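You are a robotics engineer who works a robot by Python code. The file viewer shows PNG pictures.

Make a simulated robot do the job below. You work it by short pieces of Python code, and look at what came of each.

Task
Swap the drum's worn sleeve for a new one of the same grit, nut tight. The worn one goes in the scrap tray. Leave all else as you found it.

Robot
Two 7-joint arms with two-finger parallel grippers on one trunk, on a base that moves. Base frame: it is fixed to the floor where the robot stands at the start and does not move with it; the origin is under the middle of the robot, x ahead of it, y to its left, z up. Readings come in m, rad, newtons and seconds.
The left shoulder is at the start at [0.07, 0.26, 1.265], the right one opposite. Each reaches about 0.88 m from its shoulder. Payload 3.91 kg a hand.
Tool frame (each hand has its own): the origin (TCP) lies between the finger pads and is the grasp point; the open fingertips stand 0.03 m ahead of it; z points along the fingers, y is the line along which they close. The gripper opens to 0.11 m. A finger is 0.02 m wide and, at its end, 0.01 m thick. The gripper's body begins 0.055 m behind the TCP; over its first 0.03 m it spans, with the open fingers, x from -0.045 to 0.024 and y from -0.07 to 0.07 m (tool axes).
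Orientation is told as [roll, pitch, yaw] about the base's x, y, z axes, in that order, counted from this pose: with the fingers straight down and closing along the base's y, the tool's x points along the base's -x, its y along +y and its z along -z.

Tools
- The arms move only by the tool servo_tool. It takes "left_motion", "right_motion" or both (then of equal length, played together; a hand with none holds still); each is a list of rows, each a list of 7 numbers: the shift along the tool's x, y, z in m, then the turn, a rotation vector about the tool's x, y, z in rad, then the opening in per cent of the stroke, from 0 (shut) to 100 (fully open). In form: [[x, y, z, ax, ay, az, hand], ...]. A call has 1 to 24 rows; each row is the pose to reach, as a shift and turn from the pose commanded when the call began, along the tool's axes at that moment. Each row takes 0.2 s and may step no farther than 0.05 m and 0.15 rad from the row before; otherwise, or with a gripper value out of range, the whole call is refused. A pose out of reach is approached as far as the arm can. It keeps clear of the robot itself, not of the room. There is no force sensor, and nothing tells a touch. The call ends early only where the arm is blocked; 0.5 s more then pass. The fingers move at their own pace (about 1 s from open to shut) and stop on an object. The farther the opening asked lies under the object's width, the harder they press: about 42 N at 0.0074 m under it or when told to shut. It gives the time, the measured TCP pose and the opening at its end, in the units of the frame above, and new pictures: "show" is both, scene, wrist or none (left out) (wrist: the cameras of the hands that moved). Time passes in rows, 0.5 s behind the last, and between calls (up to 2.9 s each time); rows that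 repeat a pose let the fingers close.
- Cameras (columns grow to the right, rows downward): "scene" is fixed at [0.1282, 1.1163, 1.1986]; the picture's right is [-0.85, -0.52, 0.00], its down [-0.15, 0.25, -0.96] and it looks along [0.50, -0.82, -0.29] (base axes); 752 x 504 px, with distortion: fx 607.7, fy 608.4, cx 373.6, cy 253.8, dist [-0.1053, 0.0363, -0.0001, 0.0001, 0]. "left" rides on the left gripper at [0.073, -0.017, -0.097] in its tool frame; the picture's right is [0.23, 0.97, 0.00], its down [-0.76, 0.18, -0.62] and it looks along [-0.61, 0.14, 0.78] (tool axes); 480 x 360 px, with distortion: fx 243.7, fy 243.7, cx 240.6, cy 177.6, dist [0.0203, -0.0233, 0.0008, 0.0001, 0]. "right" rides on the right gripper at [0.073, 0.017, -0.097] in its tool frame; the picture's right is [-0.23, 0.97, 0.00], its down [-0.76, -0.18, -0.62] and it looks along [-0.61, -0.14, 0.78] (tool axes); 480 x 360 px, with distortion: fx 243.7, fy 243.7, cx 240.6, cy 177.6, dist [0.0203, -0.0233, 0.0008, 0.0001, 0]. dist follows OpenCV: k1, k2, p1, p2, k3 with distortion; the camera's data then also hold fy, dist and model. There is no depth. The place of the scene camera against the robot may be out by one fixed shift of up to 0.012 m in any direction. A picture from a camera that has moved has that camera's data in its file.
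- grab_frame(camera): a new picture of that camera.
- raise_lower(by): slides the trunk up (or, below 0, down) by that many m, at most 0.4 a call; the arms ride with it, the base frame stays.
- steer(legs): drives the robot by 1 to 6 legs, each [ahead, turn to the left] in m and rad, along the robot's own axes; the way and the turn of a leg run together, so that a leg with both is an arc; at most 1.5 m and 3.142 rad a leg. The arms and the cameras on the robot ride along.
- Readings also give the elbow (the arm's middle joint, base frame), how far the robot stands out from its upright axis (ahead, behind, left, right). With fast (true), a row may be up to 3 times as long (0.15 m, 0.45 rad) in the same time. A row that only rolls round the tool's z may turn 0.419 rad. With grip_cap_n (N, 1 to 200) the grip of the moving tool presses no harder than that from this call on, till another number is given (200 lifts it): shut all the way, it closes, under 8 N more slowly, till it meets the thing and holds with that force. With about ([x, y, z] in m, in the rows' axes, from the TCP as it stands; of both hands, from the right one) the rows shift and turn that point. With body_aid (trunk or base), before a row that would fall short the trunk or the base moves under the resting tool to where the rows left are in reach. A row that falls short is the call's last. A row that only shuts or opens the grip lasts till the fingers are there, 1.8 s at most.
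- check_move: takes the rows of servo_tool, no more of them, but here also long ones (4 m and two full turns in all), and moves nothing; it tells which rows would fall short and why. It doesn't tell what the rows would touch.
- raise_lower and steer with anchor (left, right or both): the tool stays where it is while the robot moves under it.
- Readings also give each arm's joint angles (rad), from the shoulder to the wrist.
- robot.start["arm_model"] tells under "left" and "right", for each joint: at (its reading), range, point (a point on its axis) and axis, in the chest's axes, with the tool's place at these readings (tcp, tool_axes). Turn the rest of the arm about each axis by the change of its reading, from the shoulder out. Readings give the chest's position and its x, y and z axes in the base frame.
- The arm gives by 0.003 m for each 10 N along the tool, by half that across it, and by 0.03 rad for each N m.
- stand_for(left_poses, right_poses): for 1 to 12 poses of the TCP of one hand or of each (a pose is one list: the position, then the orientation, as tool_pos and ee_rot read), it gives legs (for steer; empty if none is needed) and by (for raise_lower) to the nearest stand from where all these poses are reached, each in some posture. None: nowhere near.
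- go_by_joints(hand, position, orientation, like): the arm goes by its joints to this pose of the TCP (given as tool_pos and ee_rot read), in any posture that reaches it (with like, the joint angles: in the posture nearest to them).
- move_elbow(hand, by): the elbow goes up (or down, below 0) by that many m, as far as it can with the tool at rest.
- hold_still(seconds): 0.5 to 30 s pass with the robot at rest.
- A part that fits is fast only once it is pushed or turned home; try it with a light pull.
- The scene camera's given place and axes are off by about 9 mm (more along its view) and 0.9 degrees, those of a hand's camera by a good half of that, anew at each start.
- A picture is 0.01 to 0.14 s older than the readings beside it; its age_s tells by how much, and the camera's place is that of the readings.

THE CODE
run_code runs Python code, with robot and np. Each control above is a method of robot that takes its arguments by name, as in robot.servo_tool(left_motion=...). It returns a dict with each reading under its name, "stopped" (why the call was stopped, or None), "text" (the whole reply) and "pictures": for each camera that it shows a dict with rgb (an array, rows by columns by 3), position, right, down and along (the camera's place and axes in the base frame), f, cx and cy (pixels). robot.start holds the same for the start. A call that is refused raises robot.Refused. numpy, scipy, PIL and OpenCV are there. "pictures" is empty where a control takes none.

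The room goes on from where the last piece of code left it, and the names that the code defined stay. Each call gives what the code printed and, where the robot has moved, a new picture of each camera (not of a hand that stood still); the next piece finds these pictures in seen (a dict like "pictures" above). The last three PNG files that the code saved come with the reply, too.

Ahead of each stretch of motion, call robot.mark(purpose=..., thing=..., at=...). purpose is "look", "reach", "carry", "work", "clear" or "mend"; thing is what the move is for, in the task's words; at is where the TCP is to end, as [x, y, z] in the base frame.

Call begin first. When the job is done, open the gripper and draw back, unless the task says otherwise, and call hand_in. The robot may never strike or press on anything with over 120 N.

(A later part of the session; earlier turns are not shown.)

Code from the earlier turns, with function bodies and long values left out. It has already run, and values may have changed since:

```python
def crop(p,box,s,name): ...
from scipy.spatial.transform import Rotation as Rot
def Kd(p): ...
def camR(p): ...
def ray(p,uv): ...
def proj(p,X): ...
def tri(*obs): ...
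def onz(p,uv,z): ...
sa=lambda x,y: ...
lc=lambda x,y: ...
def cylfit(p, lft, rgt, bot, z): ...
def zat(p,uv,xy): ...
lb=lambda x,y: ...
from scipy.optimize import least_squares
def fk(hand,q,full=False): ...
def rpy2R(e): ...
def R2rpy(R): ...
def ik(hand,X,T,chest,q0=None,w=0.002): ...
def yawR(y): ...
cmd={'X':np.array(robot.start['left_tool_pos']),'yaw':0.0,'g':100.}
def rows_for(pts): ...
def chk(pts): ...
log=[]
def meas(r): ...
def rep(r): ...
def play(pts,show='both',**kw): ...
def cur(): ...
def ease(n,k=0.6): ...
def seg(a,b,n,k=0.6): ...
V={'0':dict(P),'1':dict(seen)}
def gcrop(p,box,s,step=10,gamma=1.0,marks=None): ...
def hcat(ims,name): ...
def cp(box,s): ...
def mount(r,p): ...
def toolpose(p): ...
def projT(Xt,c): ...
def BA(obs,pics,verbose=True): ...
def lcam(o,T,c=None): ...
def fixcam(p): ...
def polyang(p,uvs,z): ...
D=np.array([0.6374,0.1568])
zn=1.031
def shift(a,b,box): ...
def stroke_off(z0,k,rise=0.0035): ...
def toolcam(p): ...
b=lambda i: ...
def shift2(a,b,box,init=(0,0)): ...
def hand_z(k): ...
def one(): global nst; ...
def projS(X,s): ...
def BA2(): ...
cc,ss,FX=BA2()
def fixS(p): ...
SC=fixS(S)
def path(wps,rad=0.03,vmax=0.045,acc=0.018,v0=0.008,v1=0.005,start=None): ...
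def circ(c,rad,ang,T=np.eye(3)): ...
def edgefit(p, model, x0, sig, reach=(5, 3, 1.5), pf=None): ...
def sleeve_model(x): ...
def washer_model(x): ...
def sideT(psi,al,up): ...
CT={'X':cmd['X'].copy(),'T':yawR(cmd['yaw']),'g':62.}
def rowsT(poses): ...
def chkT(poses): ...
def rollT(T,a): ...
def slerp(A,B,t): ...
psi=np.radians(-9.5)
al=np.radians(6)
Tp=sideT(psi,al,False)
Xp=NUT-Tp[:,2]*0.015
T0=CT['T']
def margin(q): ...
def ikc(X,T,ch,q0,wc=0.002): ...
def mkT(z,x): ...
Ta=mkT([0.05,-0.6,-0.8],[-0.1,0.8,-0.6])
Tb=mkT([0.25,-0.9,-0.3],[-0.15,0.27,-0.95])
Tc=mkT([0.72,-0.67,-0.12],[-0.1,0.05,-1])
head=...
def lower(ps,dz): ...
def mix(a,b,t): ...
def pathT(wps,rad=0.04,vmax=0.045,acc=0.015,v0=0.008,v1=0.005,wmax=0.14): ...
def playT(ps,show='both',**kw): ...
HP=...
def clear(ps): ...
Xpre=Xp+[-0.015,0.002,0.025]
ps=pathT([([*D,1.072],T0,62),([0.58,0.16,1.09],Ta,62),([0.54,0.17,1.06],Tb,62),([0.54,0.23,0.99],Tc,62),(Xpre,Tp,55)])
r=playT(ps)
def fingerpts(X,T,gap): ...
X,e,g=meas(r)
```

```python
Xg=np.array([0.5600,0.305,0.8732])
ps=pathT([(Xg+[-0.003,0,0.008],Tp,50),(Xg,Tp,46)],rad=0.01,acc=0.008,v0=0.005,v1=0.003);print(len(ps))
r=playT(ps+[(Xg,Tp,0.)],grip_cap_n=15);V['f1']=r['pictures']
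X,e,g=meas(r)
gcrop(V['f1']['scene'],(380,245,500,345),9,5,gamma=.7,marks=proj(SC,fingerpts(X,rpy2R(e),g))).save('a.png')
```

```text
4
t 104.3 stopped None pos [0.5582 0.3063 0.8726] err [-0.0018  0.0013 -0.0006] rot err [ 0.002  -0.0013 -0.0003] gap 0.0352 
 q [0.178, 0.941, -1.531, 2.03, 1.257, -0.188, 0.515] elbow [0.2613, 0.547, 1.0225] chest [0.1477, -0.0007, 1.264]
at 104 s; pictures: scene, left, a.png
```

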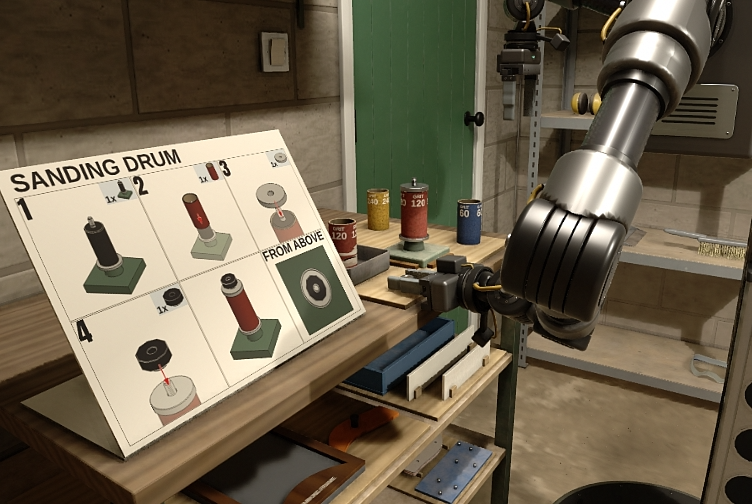

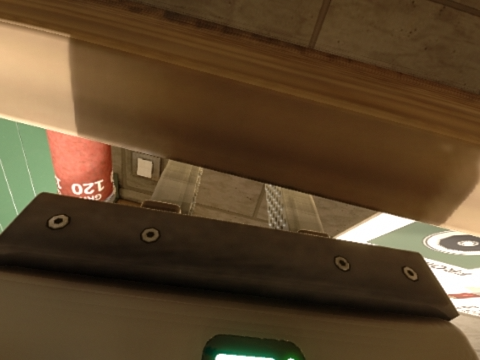

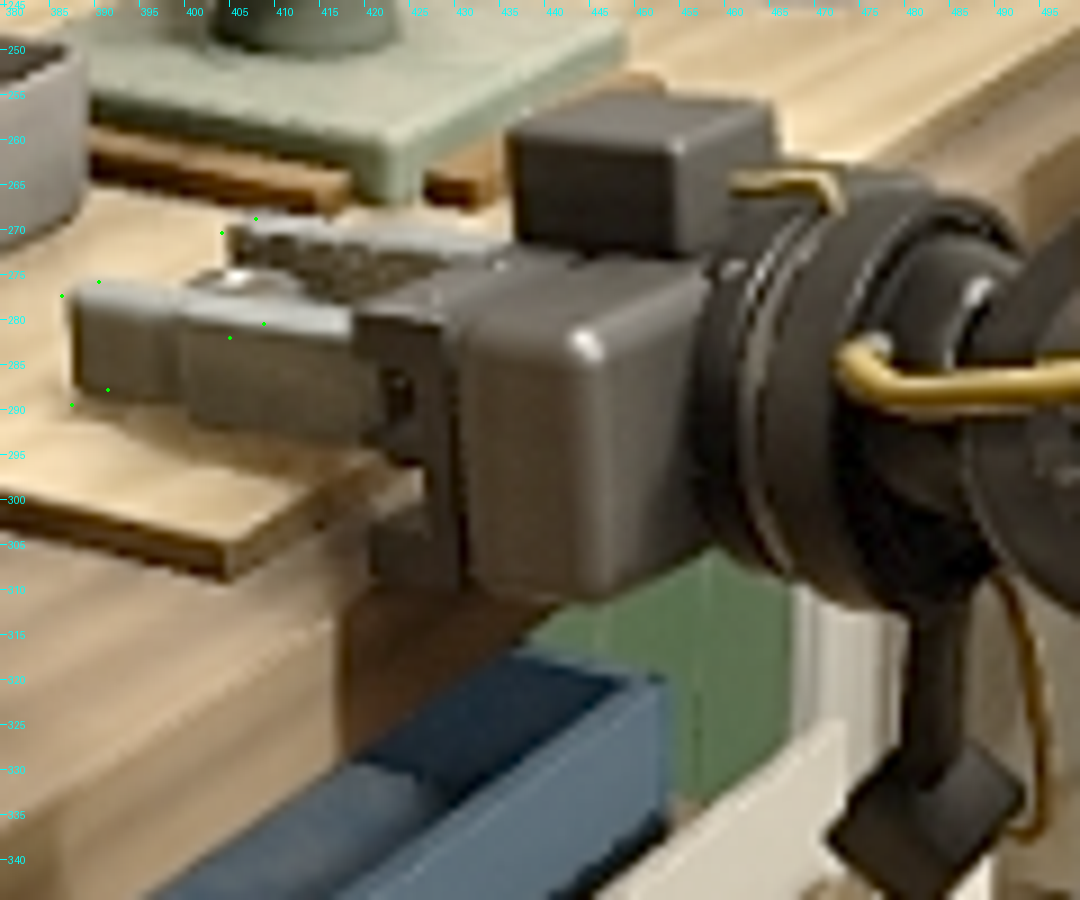

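```python
ps=pathT([(Xg+[-0.003,0,0.055],Tp,0)],acc=0.008,v0=0.004,v1=0.006);print(len(ps))
r=playT(ps);V['f2']=r['pictures']
hcat([gcrop(V['f2']['left'],(180,80,300,210),6,10,gamma=.55),gcrop(V['f2']['scene'],(380,220,450,300),8,5,gamma=.7)],'a.png')
```

```text
5
t 105.8 stopped None pos [0.5552 0.3061 0.9283] err [-0.0018  0.0011  0.0001] rot err [0.0036 0.0025 0.0026] gap 0.0352 
 q [0.122, 1.009, -1.422, 2.243, 1.218, -0.25, 0.38] elbow [0.252, 0.5634, 1.0365] chest [0.1477, -0.0006, 1.264]
at 106 s; pictures: scene, left, a.png
```

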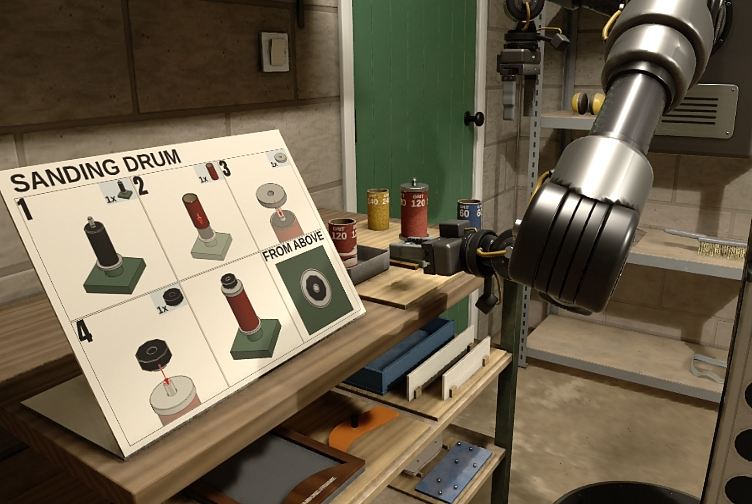

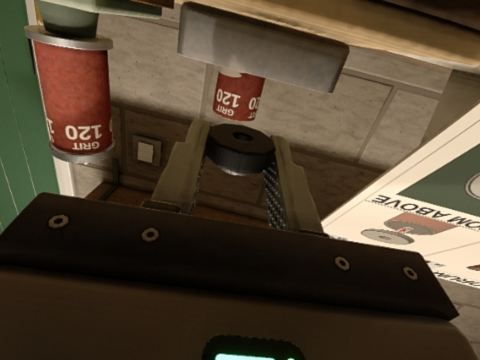

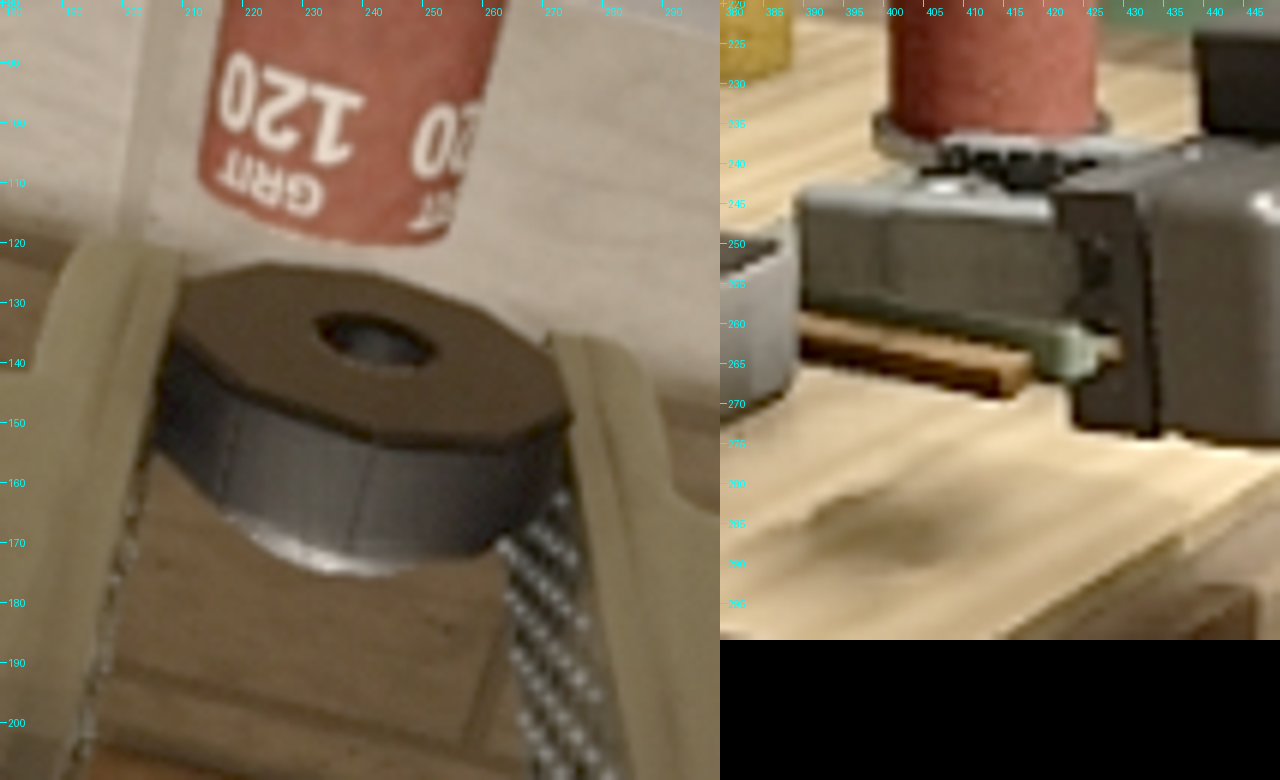

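```python
f6=cp((180,80),6)
Tn0=np.c_[Tp.T@np.array([np.cos(psi),np.sin(psi),0]),Tp.T@np.array([np.sin(psi),-np.cos(psi),0]),Tp.T@np.array([0,0,-1.])]  # nut axes in the tool: x ahead, z out of the top face
print(Tn0,np.linalg.det(Tn0))
def nutT(x): return Rot.from_rotvec(x[3:6]).as_matrix()@Tn0
def nutcorn(x,rad=0.0183): return circ(x[:3],rad,np.arange(0,360,36),nutT(x))
x0=np.r_[0.0125,0,0.016,0,0,0]
print(projT(nutcorn(x0),cc).round(1))
cl=np.array([f6(*u) for u in [(272,262),(378,271),(482,296),(557,349),(574,413),(509,448),(382,434),(248,392)]]);print(cl.round(1))
idx=[int(np.argmin(np.linalg.norm(projT(nutcorn(x0),cc)-u,axis=1))) for u in cl];print(idx)
o=least_squares(lambda x:np.r_[(projT(nutcorn(x)[idx],cc)-cl).ravel()/0.5,(projT(x[:3],cc)[0]-f6(377,339))/0.5,(x-x0)/np.array([.002,.0005,.002,.1,.05,.02])],x0,x_scale=1e-3);xn=o.x
print(xn,o.cost,np.sqrt(np.diag(np.linalg.inv(o.jac.T@o.jac))))
Tn=nutT(xn)
gcrop(V['f2']['left'],(195,110,285,185),12,5,gamma=.5,marks=projT(np.r_[nutcorn(xn),nutcorn(xn)-0.012*Tn[:,2],circ(xn[:3],0.0055,np.arange(0,360,30),Tn),circ(xn[:3]-0.018*Tn[:,2],0.0105,np.arange(120,240,15),Tn)],cc)).save('a.png')
```

```text
[[-0.1045 -0.      0.9945]
 [ 0.     -1.      0.    ]
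 [ 0.9945 -0.      0.1045]] 1.0
[[241.5 123.4]
 [223.6 121.6]
 [210.8 124.7]
 [208.8 132.6]
 [220.8 142.7]
 [242.9 150.4]
 [264.2 151.5]
 [274.7 146.3]
 [272.  137.7]
 [259.4 129.3]]
[[224.9 123.2]
 [242.6 124.8]
 [259.9 128.9]
 [272.4 137.8]
 [275.2 148.4]
 [264.4 154.2]
 [243.2 151.9]
 [220.9 144.9]]
[1, 0, 9, 8, 7, 6, 5, 4]
[ 0.0118  0.0005  0.016  -0.0064  0.0228 -0.0122] 11.851806607012895 [0.0005 0.0002 0.0008 0.0064 0.0077 0.0089]
at 106 s; pictures: a.png
```

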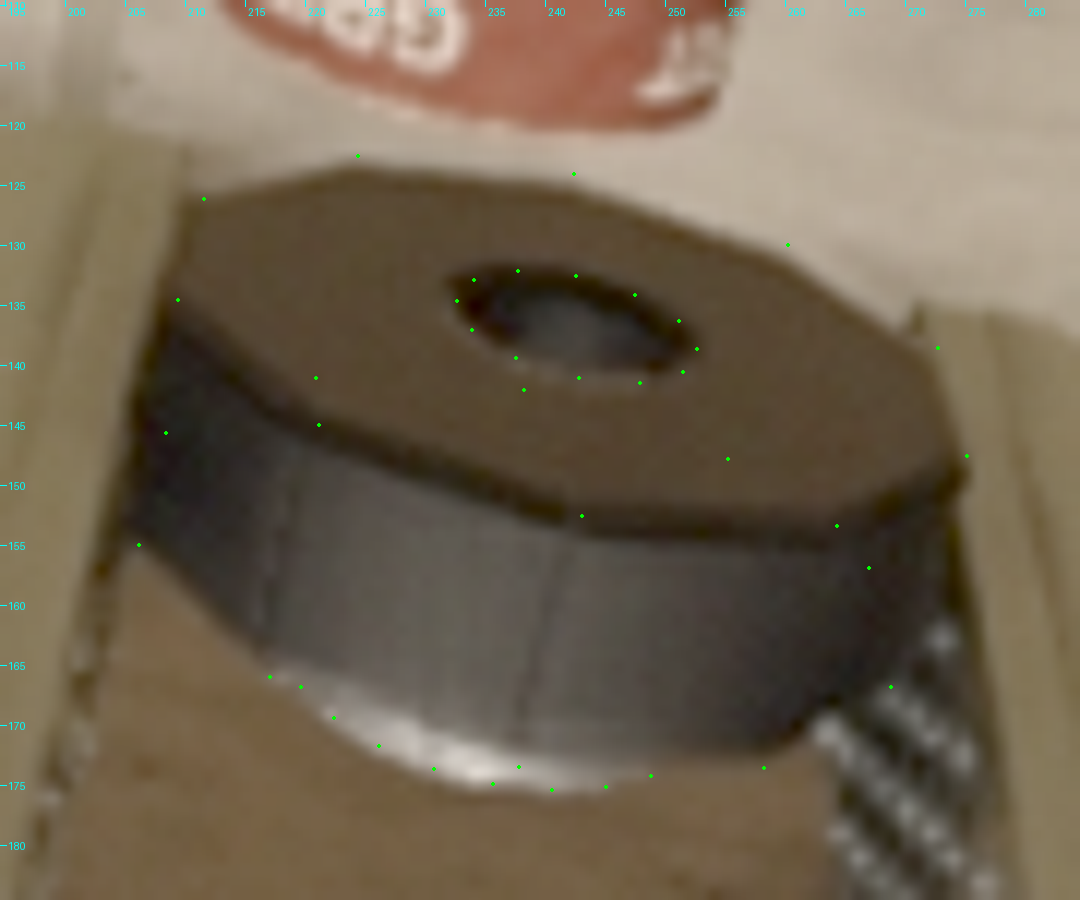

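```python
ntop=np.array([0.0119,0.0003,0.0159]);nax=Tn0[:,2];ncol=ntop-0.0178*nax
pss=np.radians(-38);Ts=sideT(pss,-al,True);AX=np.array([0.6362,0.1569]);off=np.array([0.002,-0.0007,0.0003])
def at_collar(z): return np.r_[AX,z]-Ts@ncol+off
Tm=rollT(Ts,np.pi)
wps=[([0.557,0.295,0.965],rollT(slerp(Tp,Tm,.25),0.8),0),([0.562,0.27,1.0],rollT(slerp(Tp,Tm,.6),1.8),0),([0.58,0.225,1.04],rollT(slerp(Tp,Tm,.95),2.8),0),(at_collar(1.034),Ts,0),(at_collar(1.019),Ts,0)]
ps=pathT(wps,rad=0.03,vmax=0.04,wmax=0.21,acc=0.009,v0=0.006,v1=0.004);print(len(ps));clear(ps);chkT(ps)
chkT(wps+[(at_collar(1.0),Ts,0)])
```

```text
21
[0.557 0.304 0.931] [ 0.98 -0.17 -0.1 ] table 0.038 drum 0.084 wrist [0.37 0.34 0.95]
[0.557 0.303 0.935] [ 0.98 -0.18 -0.09] table 0.038 drum 0.083 wrist [0.37 0.34 0.95]
[0.557 0.301 0.941] [ 0.98 -0.2  -0.08] table 0.034 drum 0.083 wrist [0.37 0.34 0.96]
[0.557 0.299 0.95 ] [ 0.97 -0.23 -0.06] table 0.028 drum 0.082 wrist [0.37 0.34 0.96]
[0.557 0.297 0.959] [ 0.96 -0.26 -0.05] table 0.030 drum 0.083 wrist [0.37 0.35 0.97]
[0.557 0.293 0.967] [ 0.96 -0.29 -0.04] table 0.023 drum 0.084 wrist [0.38 0.35 0.97]
[0.558 0.288 0.974] [ 0.95 -0.32 -0.02] table 0.040 drum 0.083 wrist [0.38 0.35 0.98]
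[0.559 0.283 0.981] [ 0.94 -0.35  0.  ] table 0.056 drum 0.083 wrist [0.38 0.35 0.98]
[0.56  0.279 0.988] [ 0.92 -0.39  0.02] table 0.063 drum 0.083 wrist [0.39 0.35 0.99]
[0.561 0.274 0.995] [ 0.91 -0.42  0.02] table 0.069 drum 0.081 wrist [0.39 0.35 0.99]
[0.563 0.267 1.002] [ 0.89 -0.45  0.03] table 0.069 drum 0.070 wrist [0.39 0.35 1.  ]
[0.567 0.258 1.01 ] [ 0.88 -0.48  0.06] table 0.072 drum 0.059 wrist [0.4  0.35 1.  ]
[0.57  0.249 1.018] [ 0.86 -0.51  0.08] table 0.072 drum 0.051 wrist [0.41 0.35 1.  ]
[0.574 0.241 1.026] [ 0.84 -0.54  0.09] table 0.083 drum 0.044 wrist [0.41 0.34 1.01]
[0.577 0.232 1.034] [ 0.82 -0.57  0.1 ] table 0.094 drum 0.041 wrist [0.42 0.34 1.02]
[0.585 0.22  1.038] [ 0.8  -0.59  0.1 ] table 0.106 drum 0.038 wrist [0.43 0.33 1.02]
[0.599 0.201 1.039] [ 0.79 -0.6   0.1 ] table 0.114 drum 0.032 wrist [0.45 0.31 1.02]
[0.612 0.184 1.039] [ 0.79 -0.61  0.1 ] table 0.119 drum 0.027 wrist [0.46 0.3  1.02]
[0.622 0.171 1.037] [ 0.79 -0.61  0.1 ] table 0.122 drum 0.022 wrist [0.47 0.29 1.02]
[0.627 0.165 1.03 ] [ 0.78 -0.61  0.1 ] table 0.117 drum 0.025 wrist [0.48 0.28 1.01]
[0.627 0.165 1.024] [ 0.78 -0.61  0.1 ] table 0.111 drum 0.025 wrist [0.48 0.28 1.  ]
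every row is in reach
every row is in reach
at 106 s; pictures: scene
```

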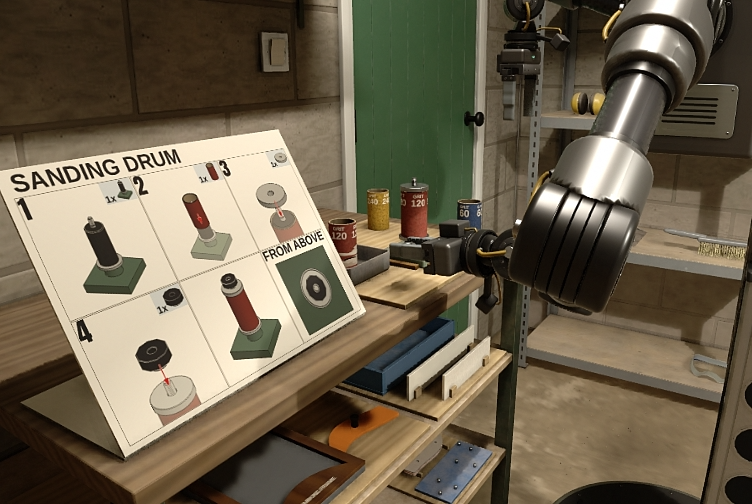

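```python
robot.mark(purpose='mend',thing='nut',at=at_collar(1.002).round(4).tolist())
r=playT(ps,fast=True);V['f3']=r['pictures']
q=fixcam(V['f3']['left'])
mk=np.r_[projT(np.r_[nutcorn(xn)],cc),proj(q,circ([*AX,0.9952],0.026,np.arange(0,360,15))),proj(q,[[*AX,1.009]])]
hcat([gcrop(V['f3']['left'],(180,70,300,200),6,10,gamma=.55,marks=mk),gcrop(V['f3']['scene'],(380,140,450,230),8,5,gamma=.7)],'a.png')
```

```text
t 110.2 stopped None pos [0.624  0.1663 1.024 ] err [-0.0029  0.0009  0.0004] rot err [ 0.0017 -0.0014 -0.0033] gap 0.0352 
 q [0.51, 0.937, -1.395, 2.22, 0.679, -0.178, -2.525] elbow [0.3452, 0.5447, 1.0501] chest [0.1477, -0.0006, 1.2638]
at 110 s; pictures: scene, left, a.png
```

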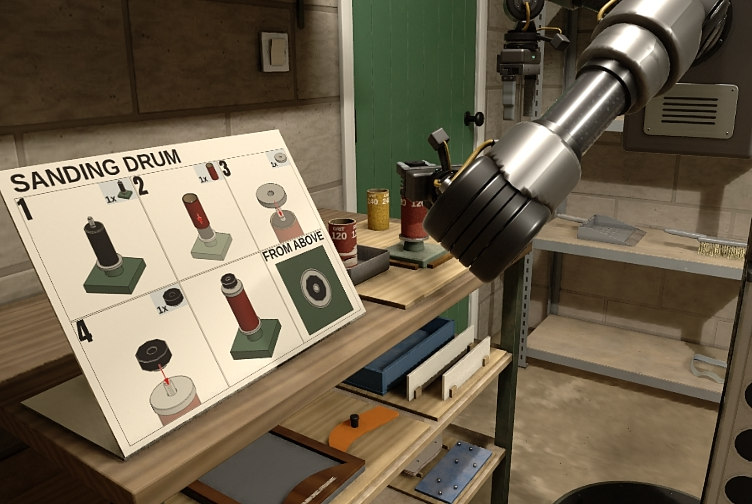

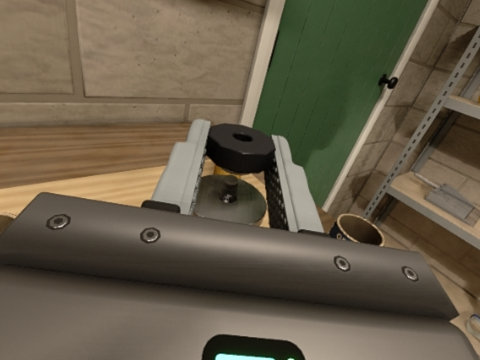

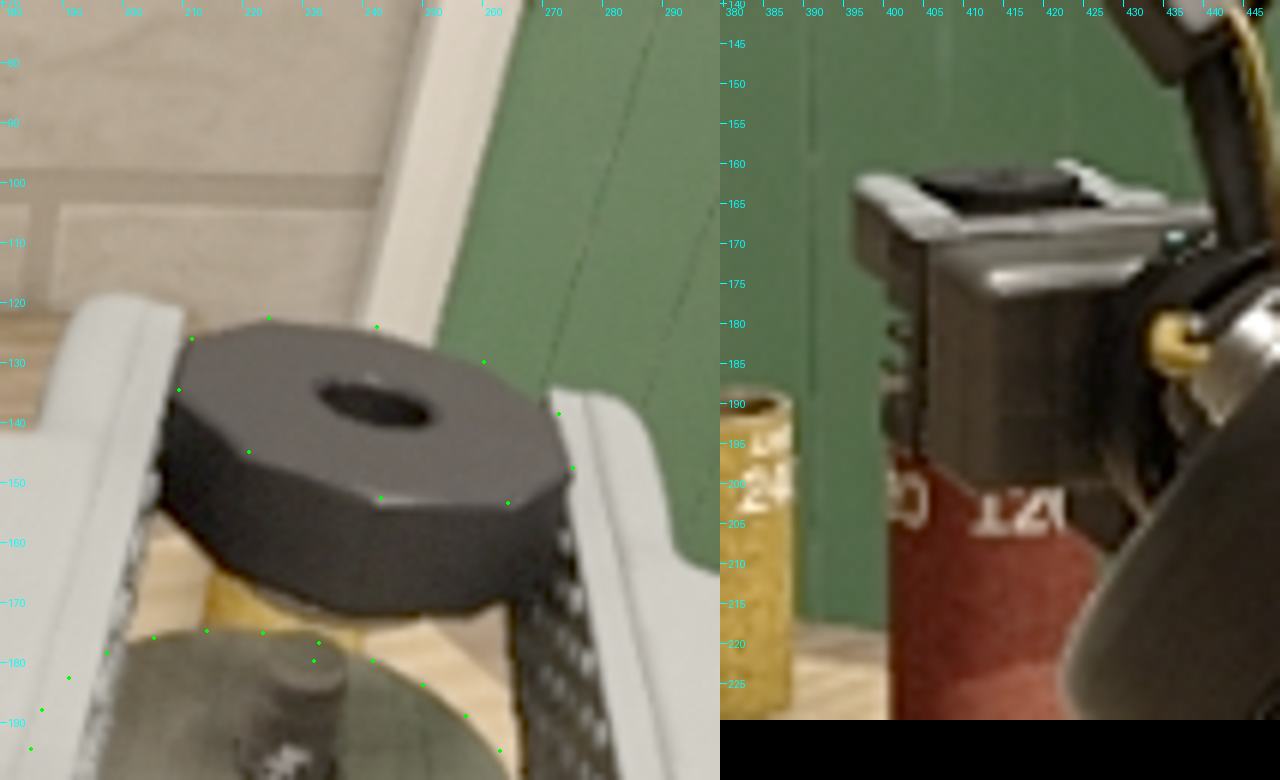

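```python
g2=robot.grab_frame(camera='left')['pictures']['left'];s2=robot.grab_frame(camera='scene')['pictures']['scene']
# washer radius and stud top from the earlier top view
def wm(x): return [circ(x[:3],x[3],np.arange(100,265,5)),circ(x[:3],x[3],np.arange(-45,35,5))]
xw,e_,u_=edgefit(V['w9']['left'],wm,[0,0,0.0213,0.0258],[.003,.003,.0004,.003],reach=(3,2,1.5));print('top view washer',xw,e_)
def wm2(x): return [circ(x[:3],x[3],np.r_[np.arange(-92,35,4)],Tn0)]
c0=ncol-nax*(1.0194-0.9952)
xs,e_,u2=edgefit(g2,wm2,np.r_[c0,xw[3]],[.003,.003,.003,.0001],reach=(3,2,1.5));print('washer in tool',xs,e_,'rel. collar, nut axes',Tn0.T@(xs[:3]-ncol))
mk=np.r_[u2,projT([ncol-nax*d for d in (0,0.0104,0.0242)],cc)]
hcat([gcrop(g2,(195,160,275,230),11,5,gamma=.5,marks=mk),gcrop(s2,(392,150,437,205),9,5,gamma=.6)],'a.png')
gcrop(V['w9']['left'],(185,95,290,190),8,5,gamma=.6,marks=u_).save('b.png')
```

```text
top view washer [-0.0001  0.0001  0.0213  0.0254] 0.17667993177713165
washer in tool [-0.0247 -0.0008  0.0059  0.0254] 0.27861085632392857 rel. collar, nut axes [-0.0062  0.0011 -0.0196]
at 110 s; pictures: a.png, b.png
```

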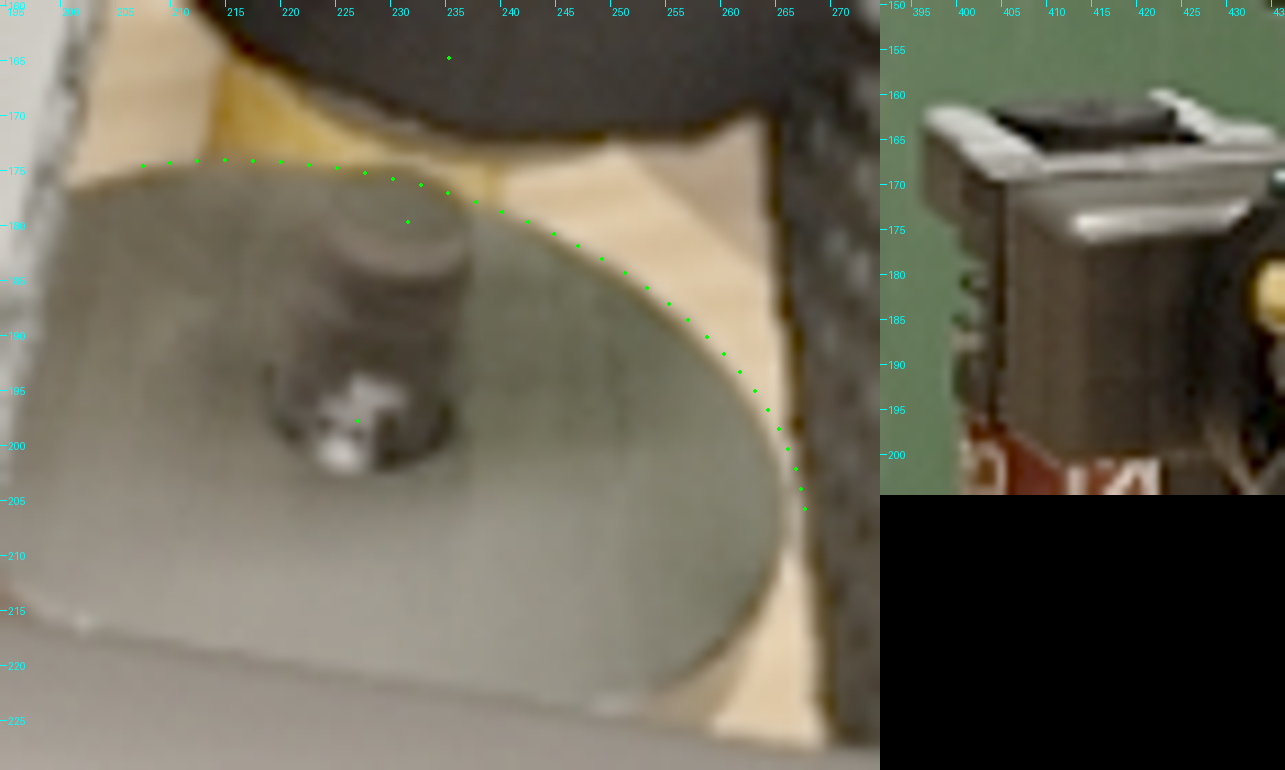

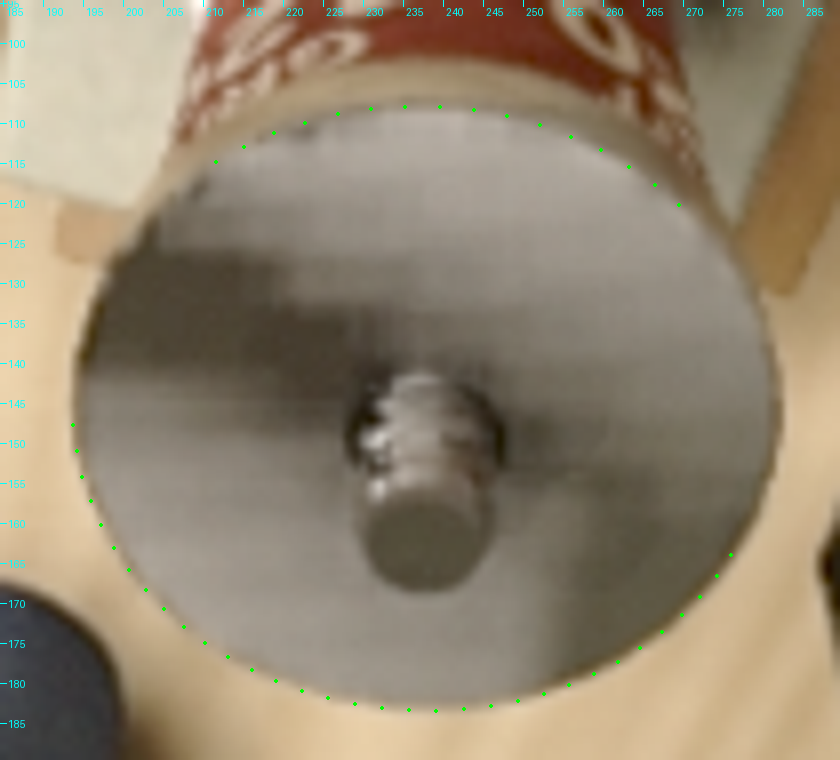

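```python
off=off+[0.0003,0.0003,0]
r=playT([(at_collar(z),Ts,0) for z in (1.015,1.011,1.008,1.0055,1.003)]);V['f4']=r['pictures']
hcat([gcrop(V['f4']['left'],(190,110,290,220),7,10,gamma=.55,marks=projT(np.r_[nutcorn(xn)],cc)),gcrop(V['f4']['scene'],(392,150,437,205),12,5,gamma=.6)],'a.png')
```

```text
t 111.7 stopped None pos [0.6252 0.1663 1.0065] err [-0.002   0.0006 -0.0011] rot err [ 0.0007 -0.0007  0.0077] gap 0.0347 
 q [0.482, 0.918, -1.398, 2.175, 0.696, -0.141, -2.531] elbow [0.3409, 0.5418, 1.0419] chest [0.1479, -0.001, 1.2638]
at 112 s; pictures: scene, left, a.png
```

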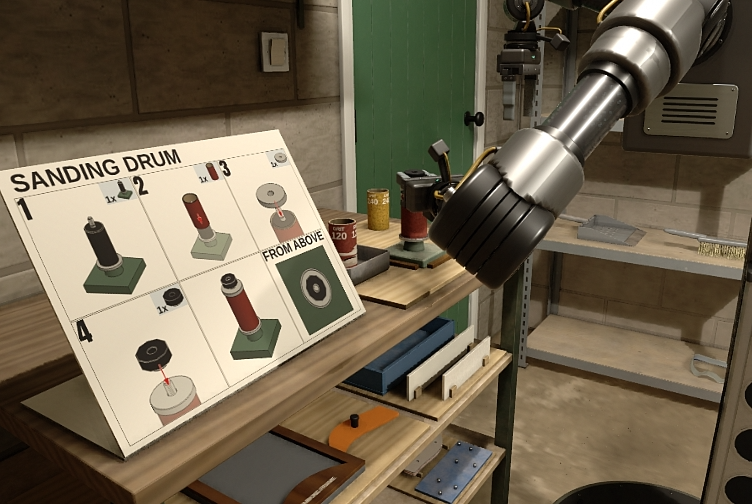

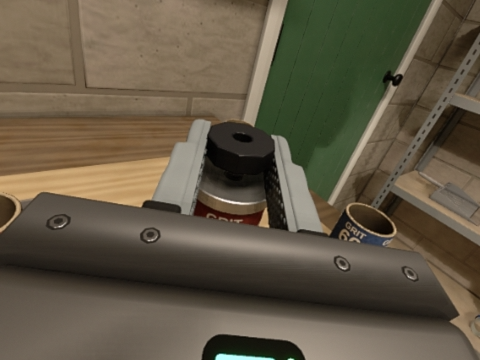

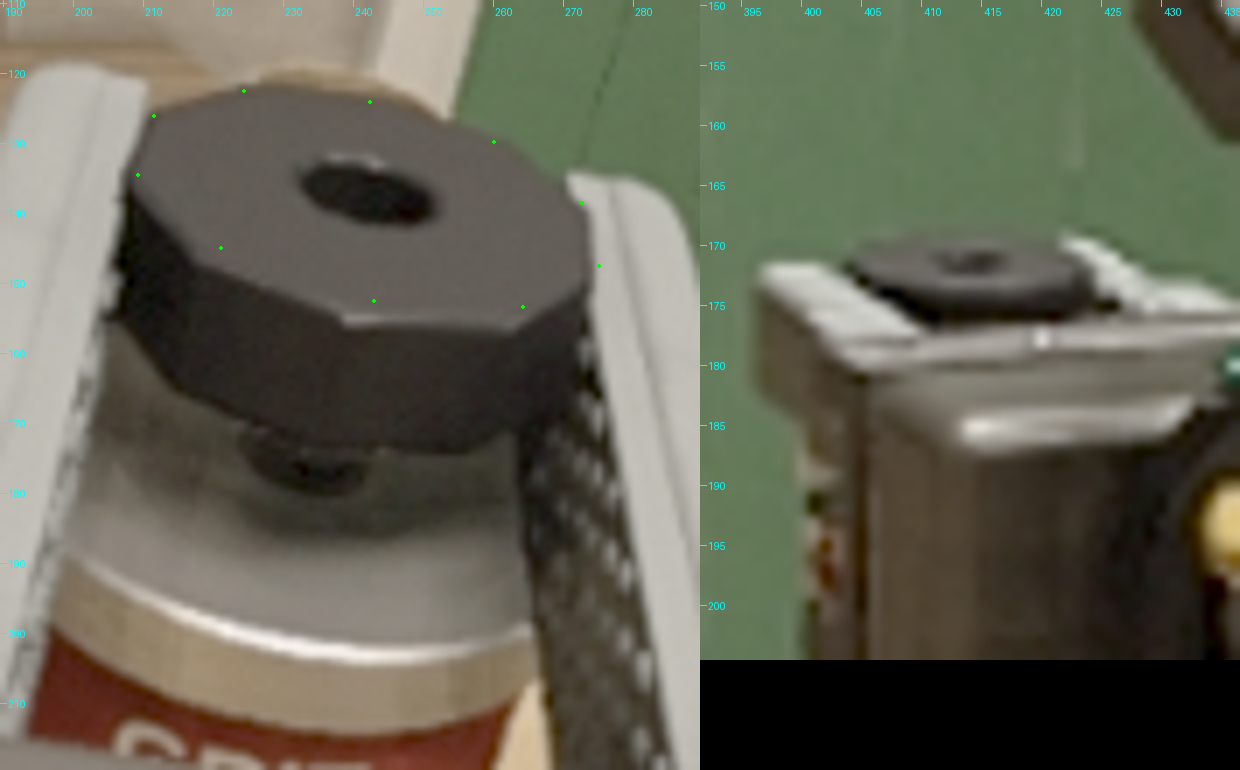

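```python
f7=cp((190,110),7)
cl=np.array([f7(*u) for u in [(258,85),(372,90),(497,137),(590,287),(517,330),(343,320),(192,262),(130,180)]]);idx2=[1,0,9,7,6,5,4,3]
o=least_squares(lambda x:np.r_[(projT(nutcorn(x)[idx2],cc)-cl).ravel()/0.5,(projT(x[:3],cc)[0]-f7(367,193))/0.5,(x-xn)/np.array([.002,.001,.002,.3,.3,.1])],xn,x_scale=1e-3);x4=o.x
print(xn,x4,o.cost);T4=nutT(x4);print('axis in base',Ts@T4[:,2],'was',Ts@nutT(xn)[:,2])
X,e,g=meas(r);print('top',X+Ts@x4[:3],'collar',X+Ts@(x4[:3]-0.0178*T4[:,2]))
def wm3(x): return [circ(x[:3],0.0254,np.arange(140,225,4),Tn0),circ(x[:3]-nax*0.0075,0.0254,np.arange(145,225,4),Tn0)]
xs,e_,u2=edgefit(V['f4']['left'],wm3,ncol-nax*0.007,[.002,.002,.002],reach=(3,2,1.5));print('washer',xs,Tn0.T@(xs-ncol))
gcrop(V['f4']['left'],(190,110,290,220),9,10,gamma=.55,marks=np.r_[u2,projT(np.r_[nutcorn(x4),nutcorn(x4)-0.012*T4[:,2]],cc),projT([xs],cc)]).save('a.png')
```

```text
[ 0.0118  0.0005  0.016  -0.0064  0.0228 -0.0122] [ 0.0121 -0.0001  0.0144 -0.0567  0.0968 -0.0167] 20.72644447208026
axis in base [-0.0676  0.0699  0.9953] was [-0.0108  0.023   0.9997]
top [0.6355 0.1583 1.02  ] collar [0.6368 0.1571 1.0023]
washer [-0.0194  0.0015  0.0191] [ 0.0064 -0.0012 -0.013 ]
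at 112 s; pictures: a.png
```

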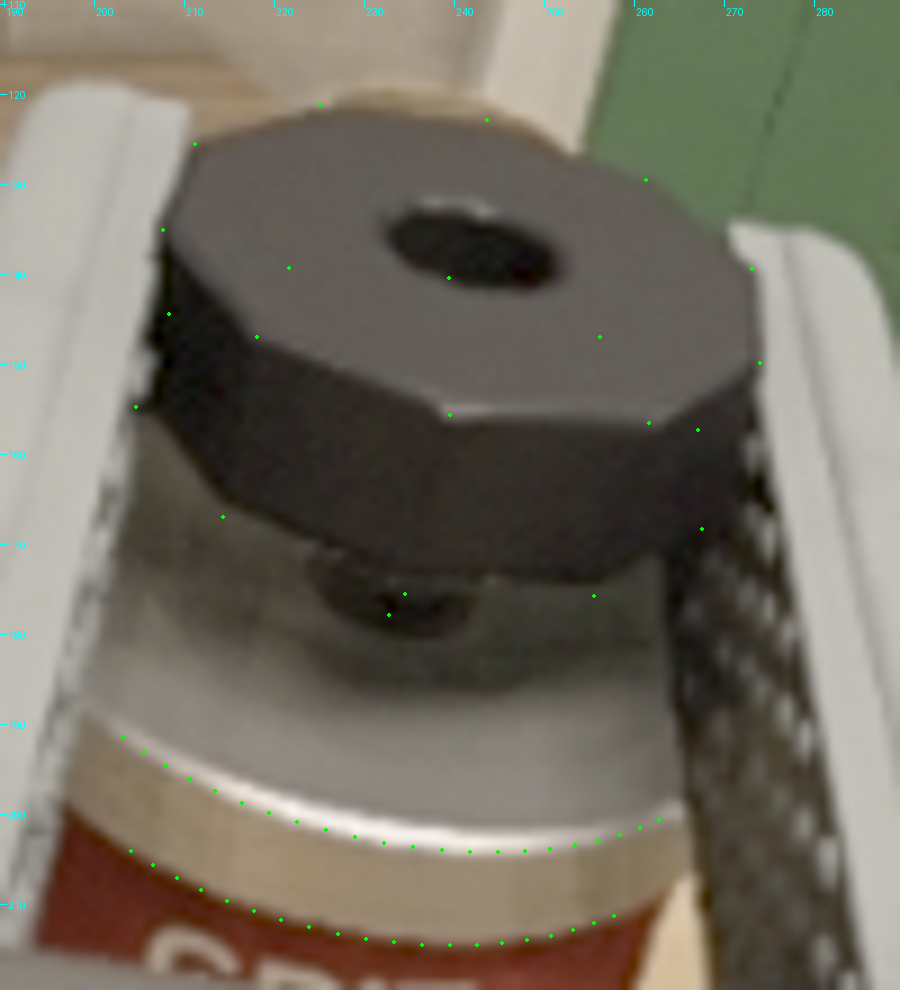

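```python
robot.mark(purpose='clear',thing='nut',at=CT['X'].round(4).tolist())
r=playT([(CT['X']+[0,0,0.001],Ts,50.)]);V['f5']=r['pictures']
hcat([gcrop(V['f5']['left'],(190,110,290,220),7,10,gamma=.55,marks=projT(np.r_[nutcorn(xn)],cc)),gcrop(V['f5']['scene'],(392,150,437,205),12,5,gamma=.6)],'a.png')
```

```text
t 112.4 stopped None pos [0.6239 0.1663 1.0078] err [-0.0033  0.0006 -0.0008] rot err [0.0014 0.0001 0.0057] gap 0.0545 
 q [0.482, 0.922, -1.398, 2.18, 0.696, -0.143, -2.532] elbow [0.3393, 0.5413, 1.0379] chest [0.1473, -0.0005, 1.2638]
at 112 s; pictures: scene, left, a.png
```

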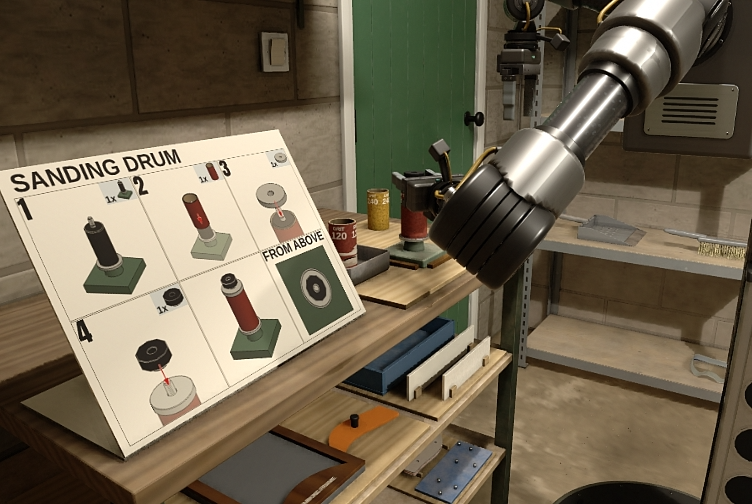

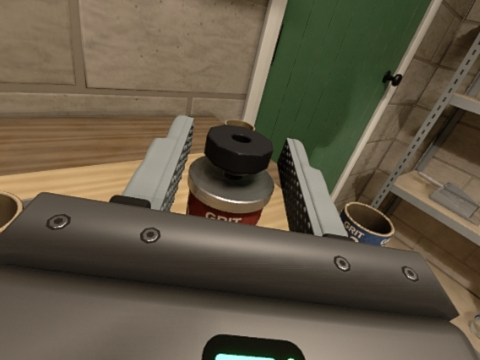

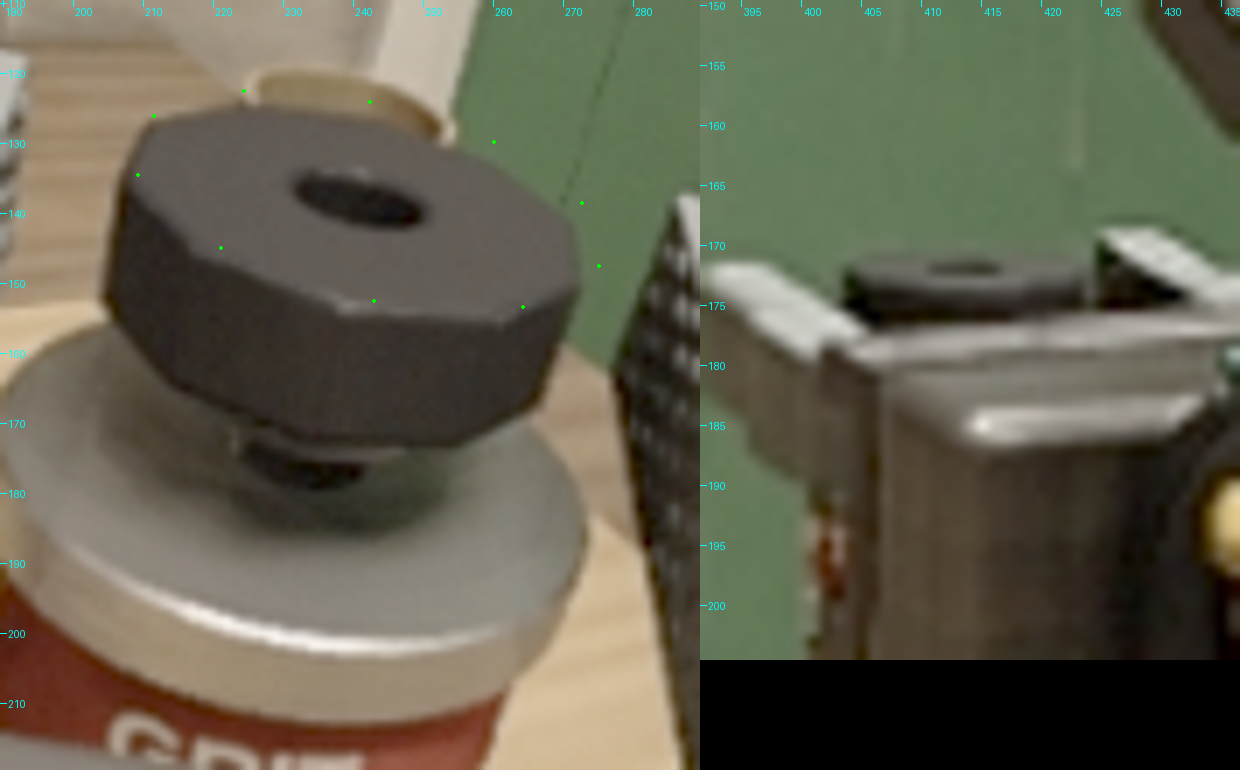

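```python
y0=-0.75;Td=yawR(y0);Ts0=rollT(Ts,-np.pi)
base=[Ts0,slerp(Ts0,Tb,.5),Tb,slerp(Tb,Ta,.6),slerp(Ta,T0,.35),T0]
rl=np.linspace(np.pi,-(y0+1.57),6)
Xs=[CT['X']+[-0.004,0.003,0.045],[0.612,0.168,1.085],[0.612,0.165,1.095],[0.618,0.16,1.10],[0.627,0.158,1.095],[*D,1.08]]
zn2=zn+0.0059-0.005
wps=[(X,rollT(B,a),52) for X,B,a in zip(Xs,base,rl)]+[([*D,zn2],Td,48)]
print(Rot.from_matrix(wps[-2][1].T@Td).magnitude())
ps=pathT(wps,rad=0.025,vmax=0.04,wmax=0.3,acc=0.014,v0=0.008,v1=0.004);print(len(ps));clear(ps);chkT(ps)
```

```text
2.2453795934074275e-16
19
[0.626 0.167 1.023] [ 0.78 -0.61  0.1 ] table 0.110 drum 0.024 wrist [0.48 0.28 1.  ]
[0.623 0.168 1.051] [ 0.78 -0.62  0.09] table 0.136 drum 0.031 wrist [0.48 0.29 1.03]
[0.619 0.168 1.066] [ 0.72 -0.69 -0.01] table 0.143 drum 0.032 wrist [0.48 0.3  1.07]
[0.615 0.168 1.076] [ 0.64 -0.76 -0.08] table 0.146 drum 0.030 wrist [0.49 0.31 1.09]
[0.612 0.168 1.085] [ 0.55 -0.82 -0.13] table 0.152 drum 0.029 wrist [0.51 0.32 1.11]
[0.612 0.167 1.089] [ 0.46 -0.86 -0.22] table 0.161 drum 0.026 wrist [0.52 0.33 1.13]
[0.612 0.166 1.092] [ 0.35 -0.89 -0.28] table 0.176 drum 0.027 wrist [0.55 0.34 1.15]
[0.613 0.165 1.095] [ 0.26 -0.9  -0.35] table 0.180 drum 0.029 wrist [0.56 0.34 1.16]
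[0.615 0.163 1.097] [ 0.23 -0.85 -0.47] table 0.182 drum 0.031 wrist [0.57 0.32 1.19]
[0.617 0.161 1.099] [ 0.17 -0.79 -0.58] table 0.187 drum 0.036 wrist [0.58 0.31 1.21]
[0.62  0.16  1.099] [ 0.14 -0.7  -0.7 ] table 0.193 drum 0.042 wrist [0.59 0.29 1.23]
[0.623 0.159 1.097] [ 0.11 -0.58 -0.81] table 0.198 drum 0.047 wrist [0.6  0.27 1.25]
[0.626 0.158 1.095] [ 0.06 -0.44 -0.89] table 0.203 drum 0.052 wrist [0.62 0.24 1.27]
[0.63  0.158 1.091] [ 0.05 -0.3  -0.95] table 0.198 drum 0.047 wrist [0.62 0.22 1.27]
[0.633 0.157 1.086] [ 0.05 -0.16 -0.99] table 0.194 drum 0.043 wrist [0.62 0.19 1.27]
[0.636 0.157 1.079] [ 0.02 -0.04 -1.  ] table 0.189 drum 0.038 wrist [0.63 0.16 1.27]
[0.637 0.157 1.056] [ 0.  0. -1.] table 0.167 drum 0.022 wrist [0.64 0.16 1.25]
[0.637 0.157 1.04 ] [ 0.  0. -1.] table 0.151 drum 0.022 wrist [0.64 0.16 1.23]
[0.637 0.157 1.032] [ 0.  0. -1.] table 0.143 drum 0.022 wrist [0.64 0.16 1.22]
every row is in reach
at 112 s; pictures: scene
```

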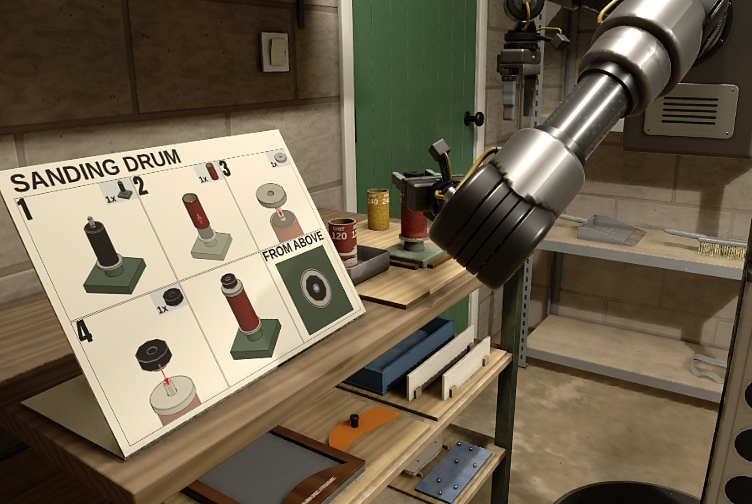

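```python
wps[-1]=([*D,1.056],Td,50)
ps=pathT(wps,rad=0.025,vmax=0.04,wmax=0.3,acc=0.014,v0=0.008,v1=0.006)
robot.mark(purpose='reach',thing='nut',at=[*D,1.032])
r=playT(ps,fast=True);V['g0']=r['pictures']
cmd.update(X=CT['X'].copy(),yaw=y0,g=50.)
hcat([gcrop(V['g0']['left'],(190,80,290,175),7,10,gamma=.55,marks=projT([[0,0,1.0557-1.019]],cc)),gcrop(V['g0']['scene'],(388,150,440,205),11,5,gamma=.6)],'a.png')
```

```text
t 116.8 stopped None pos [0.6352 0.1561 1.0546] err [-0.0022 -0.0007 -0.0014] rot err [0.0048 0.0051 0.    ] gap 0.0568 
 q [1.951, 0.379, -1.944, 1.934, -1.239, 0.253, 2.353] elbow [0.5605, 0.3714, 1.3874] chest [0.1479, 0.0003, 1.2635]
at 117 s; pictures: scene, left, a.png
```

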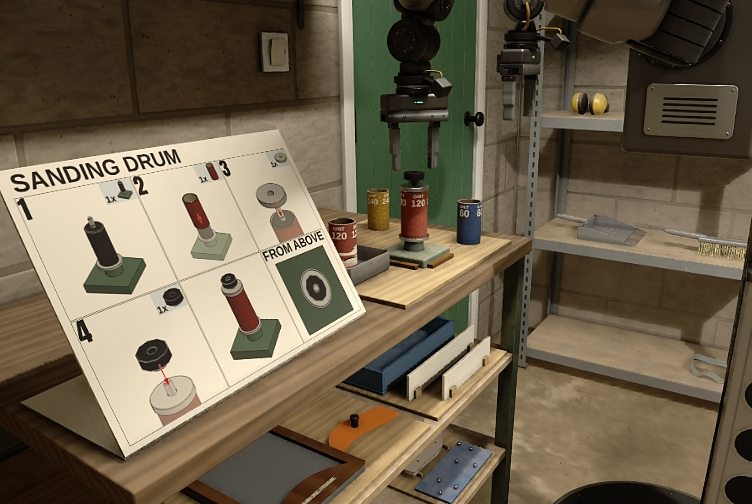

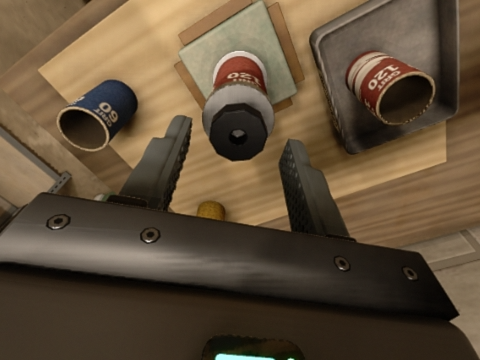

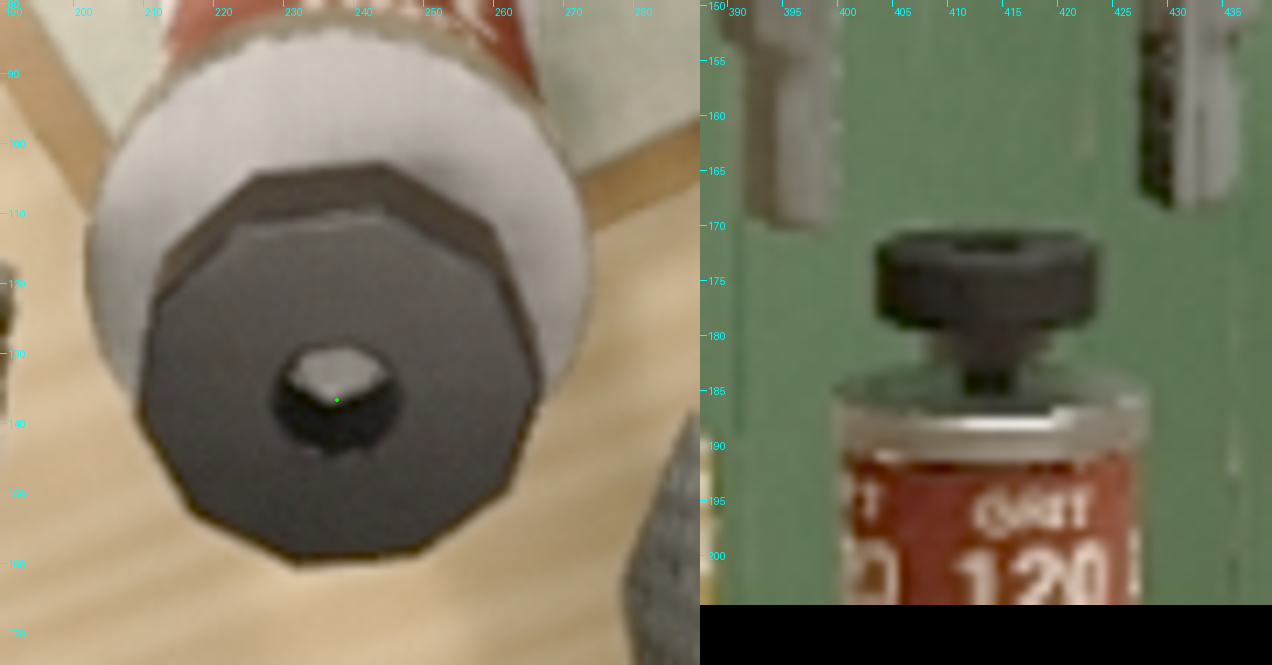

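```python
zt=1.032
r=play(seg(cur(),[*D,zt,y0-0.03,44],3)+[[*D,zt,y0-0.03,0]],grip_cap_n=22);V['t1a']=r['pictures']
robot.mark(purpose='work',thing='nut',at=[*D,zt-0.0025])
pts=seg(cur(),[*D,zt-0.0013,-6.0,0],14,k=0.2)
for i,p in enumerate(pts): p[2]-=0.0012*min(1,(i+1)/2)
r=play(pts);V['t1']=r['pictures']
def nutrow(p):
    g=p['rgb'].astype(float);col=g[160:180,411:417].mean(1);v=col[:,1]-0.5*(col[:,0]+col[:,2]);return v
hcat([gcrop(V[j]['left'],(190,95,290,190),6,10,gamma=.55) for j in ('t1a','t1')],'a.png')
hcat([gcrop(V[j]['scene'],(388,155,440,205),8,5,gamma=.6) for j in ('g0','t1a','t1')],'b.png')
```

```text
t 119.6 stopped None pos [0.6364, 0.1578, 1.0311] rot [0.003, 0.0, -0.778] gap 0.0354 
 q [1.909, 0.375, -1.97, 1.937, -1.208, 0.197, 2.33] chest [0.1489, 0.0007, 1.2646] 
 cmd {'X': array([0.6374, 0.1568, 1.032 ]), 'yaw': -0.78, 'g': 0.0}
t 122.9 stopped None pos [0.6342, 0.1571, 1.0306] rot [-0.001, -0.004, 0.283] gap 0.0352 
 q [2.053, 0.3, -2.218, 1.957, -0.955, 0.25, -2.843] chest [0.1484, 0.0005, 1.2641] 
 cmd {'X': array([0.6374, 0.1568, 1.0295]), 'yaw': -6.0, 'g': 0.0}
at 123 s; pictures: scene, left, a.png, b.png
```

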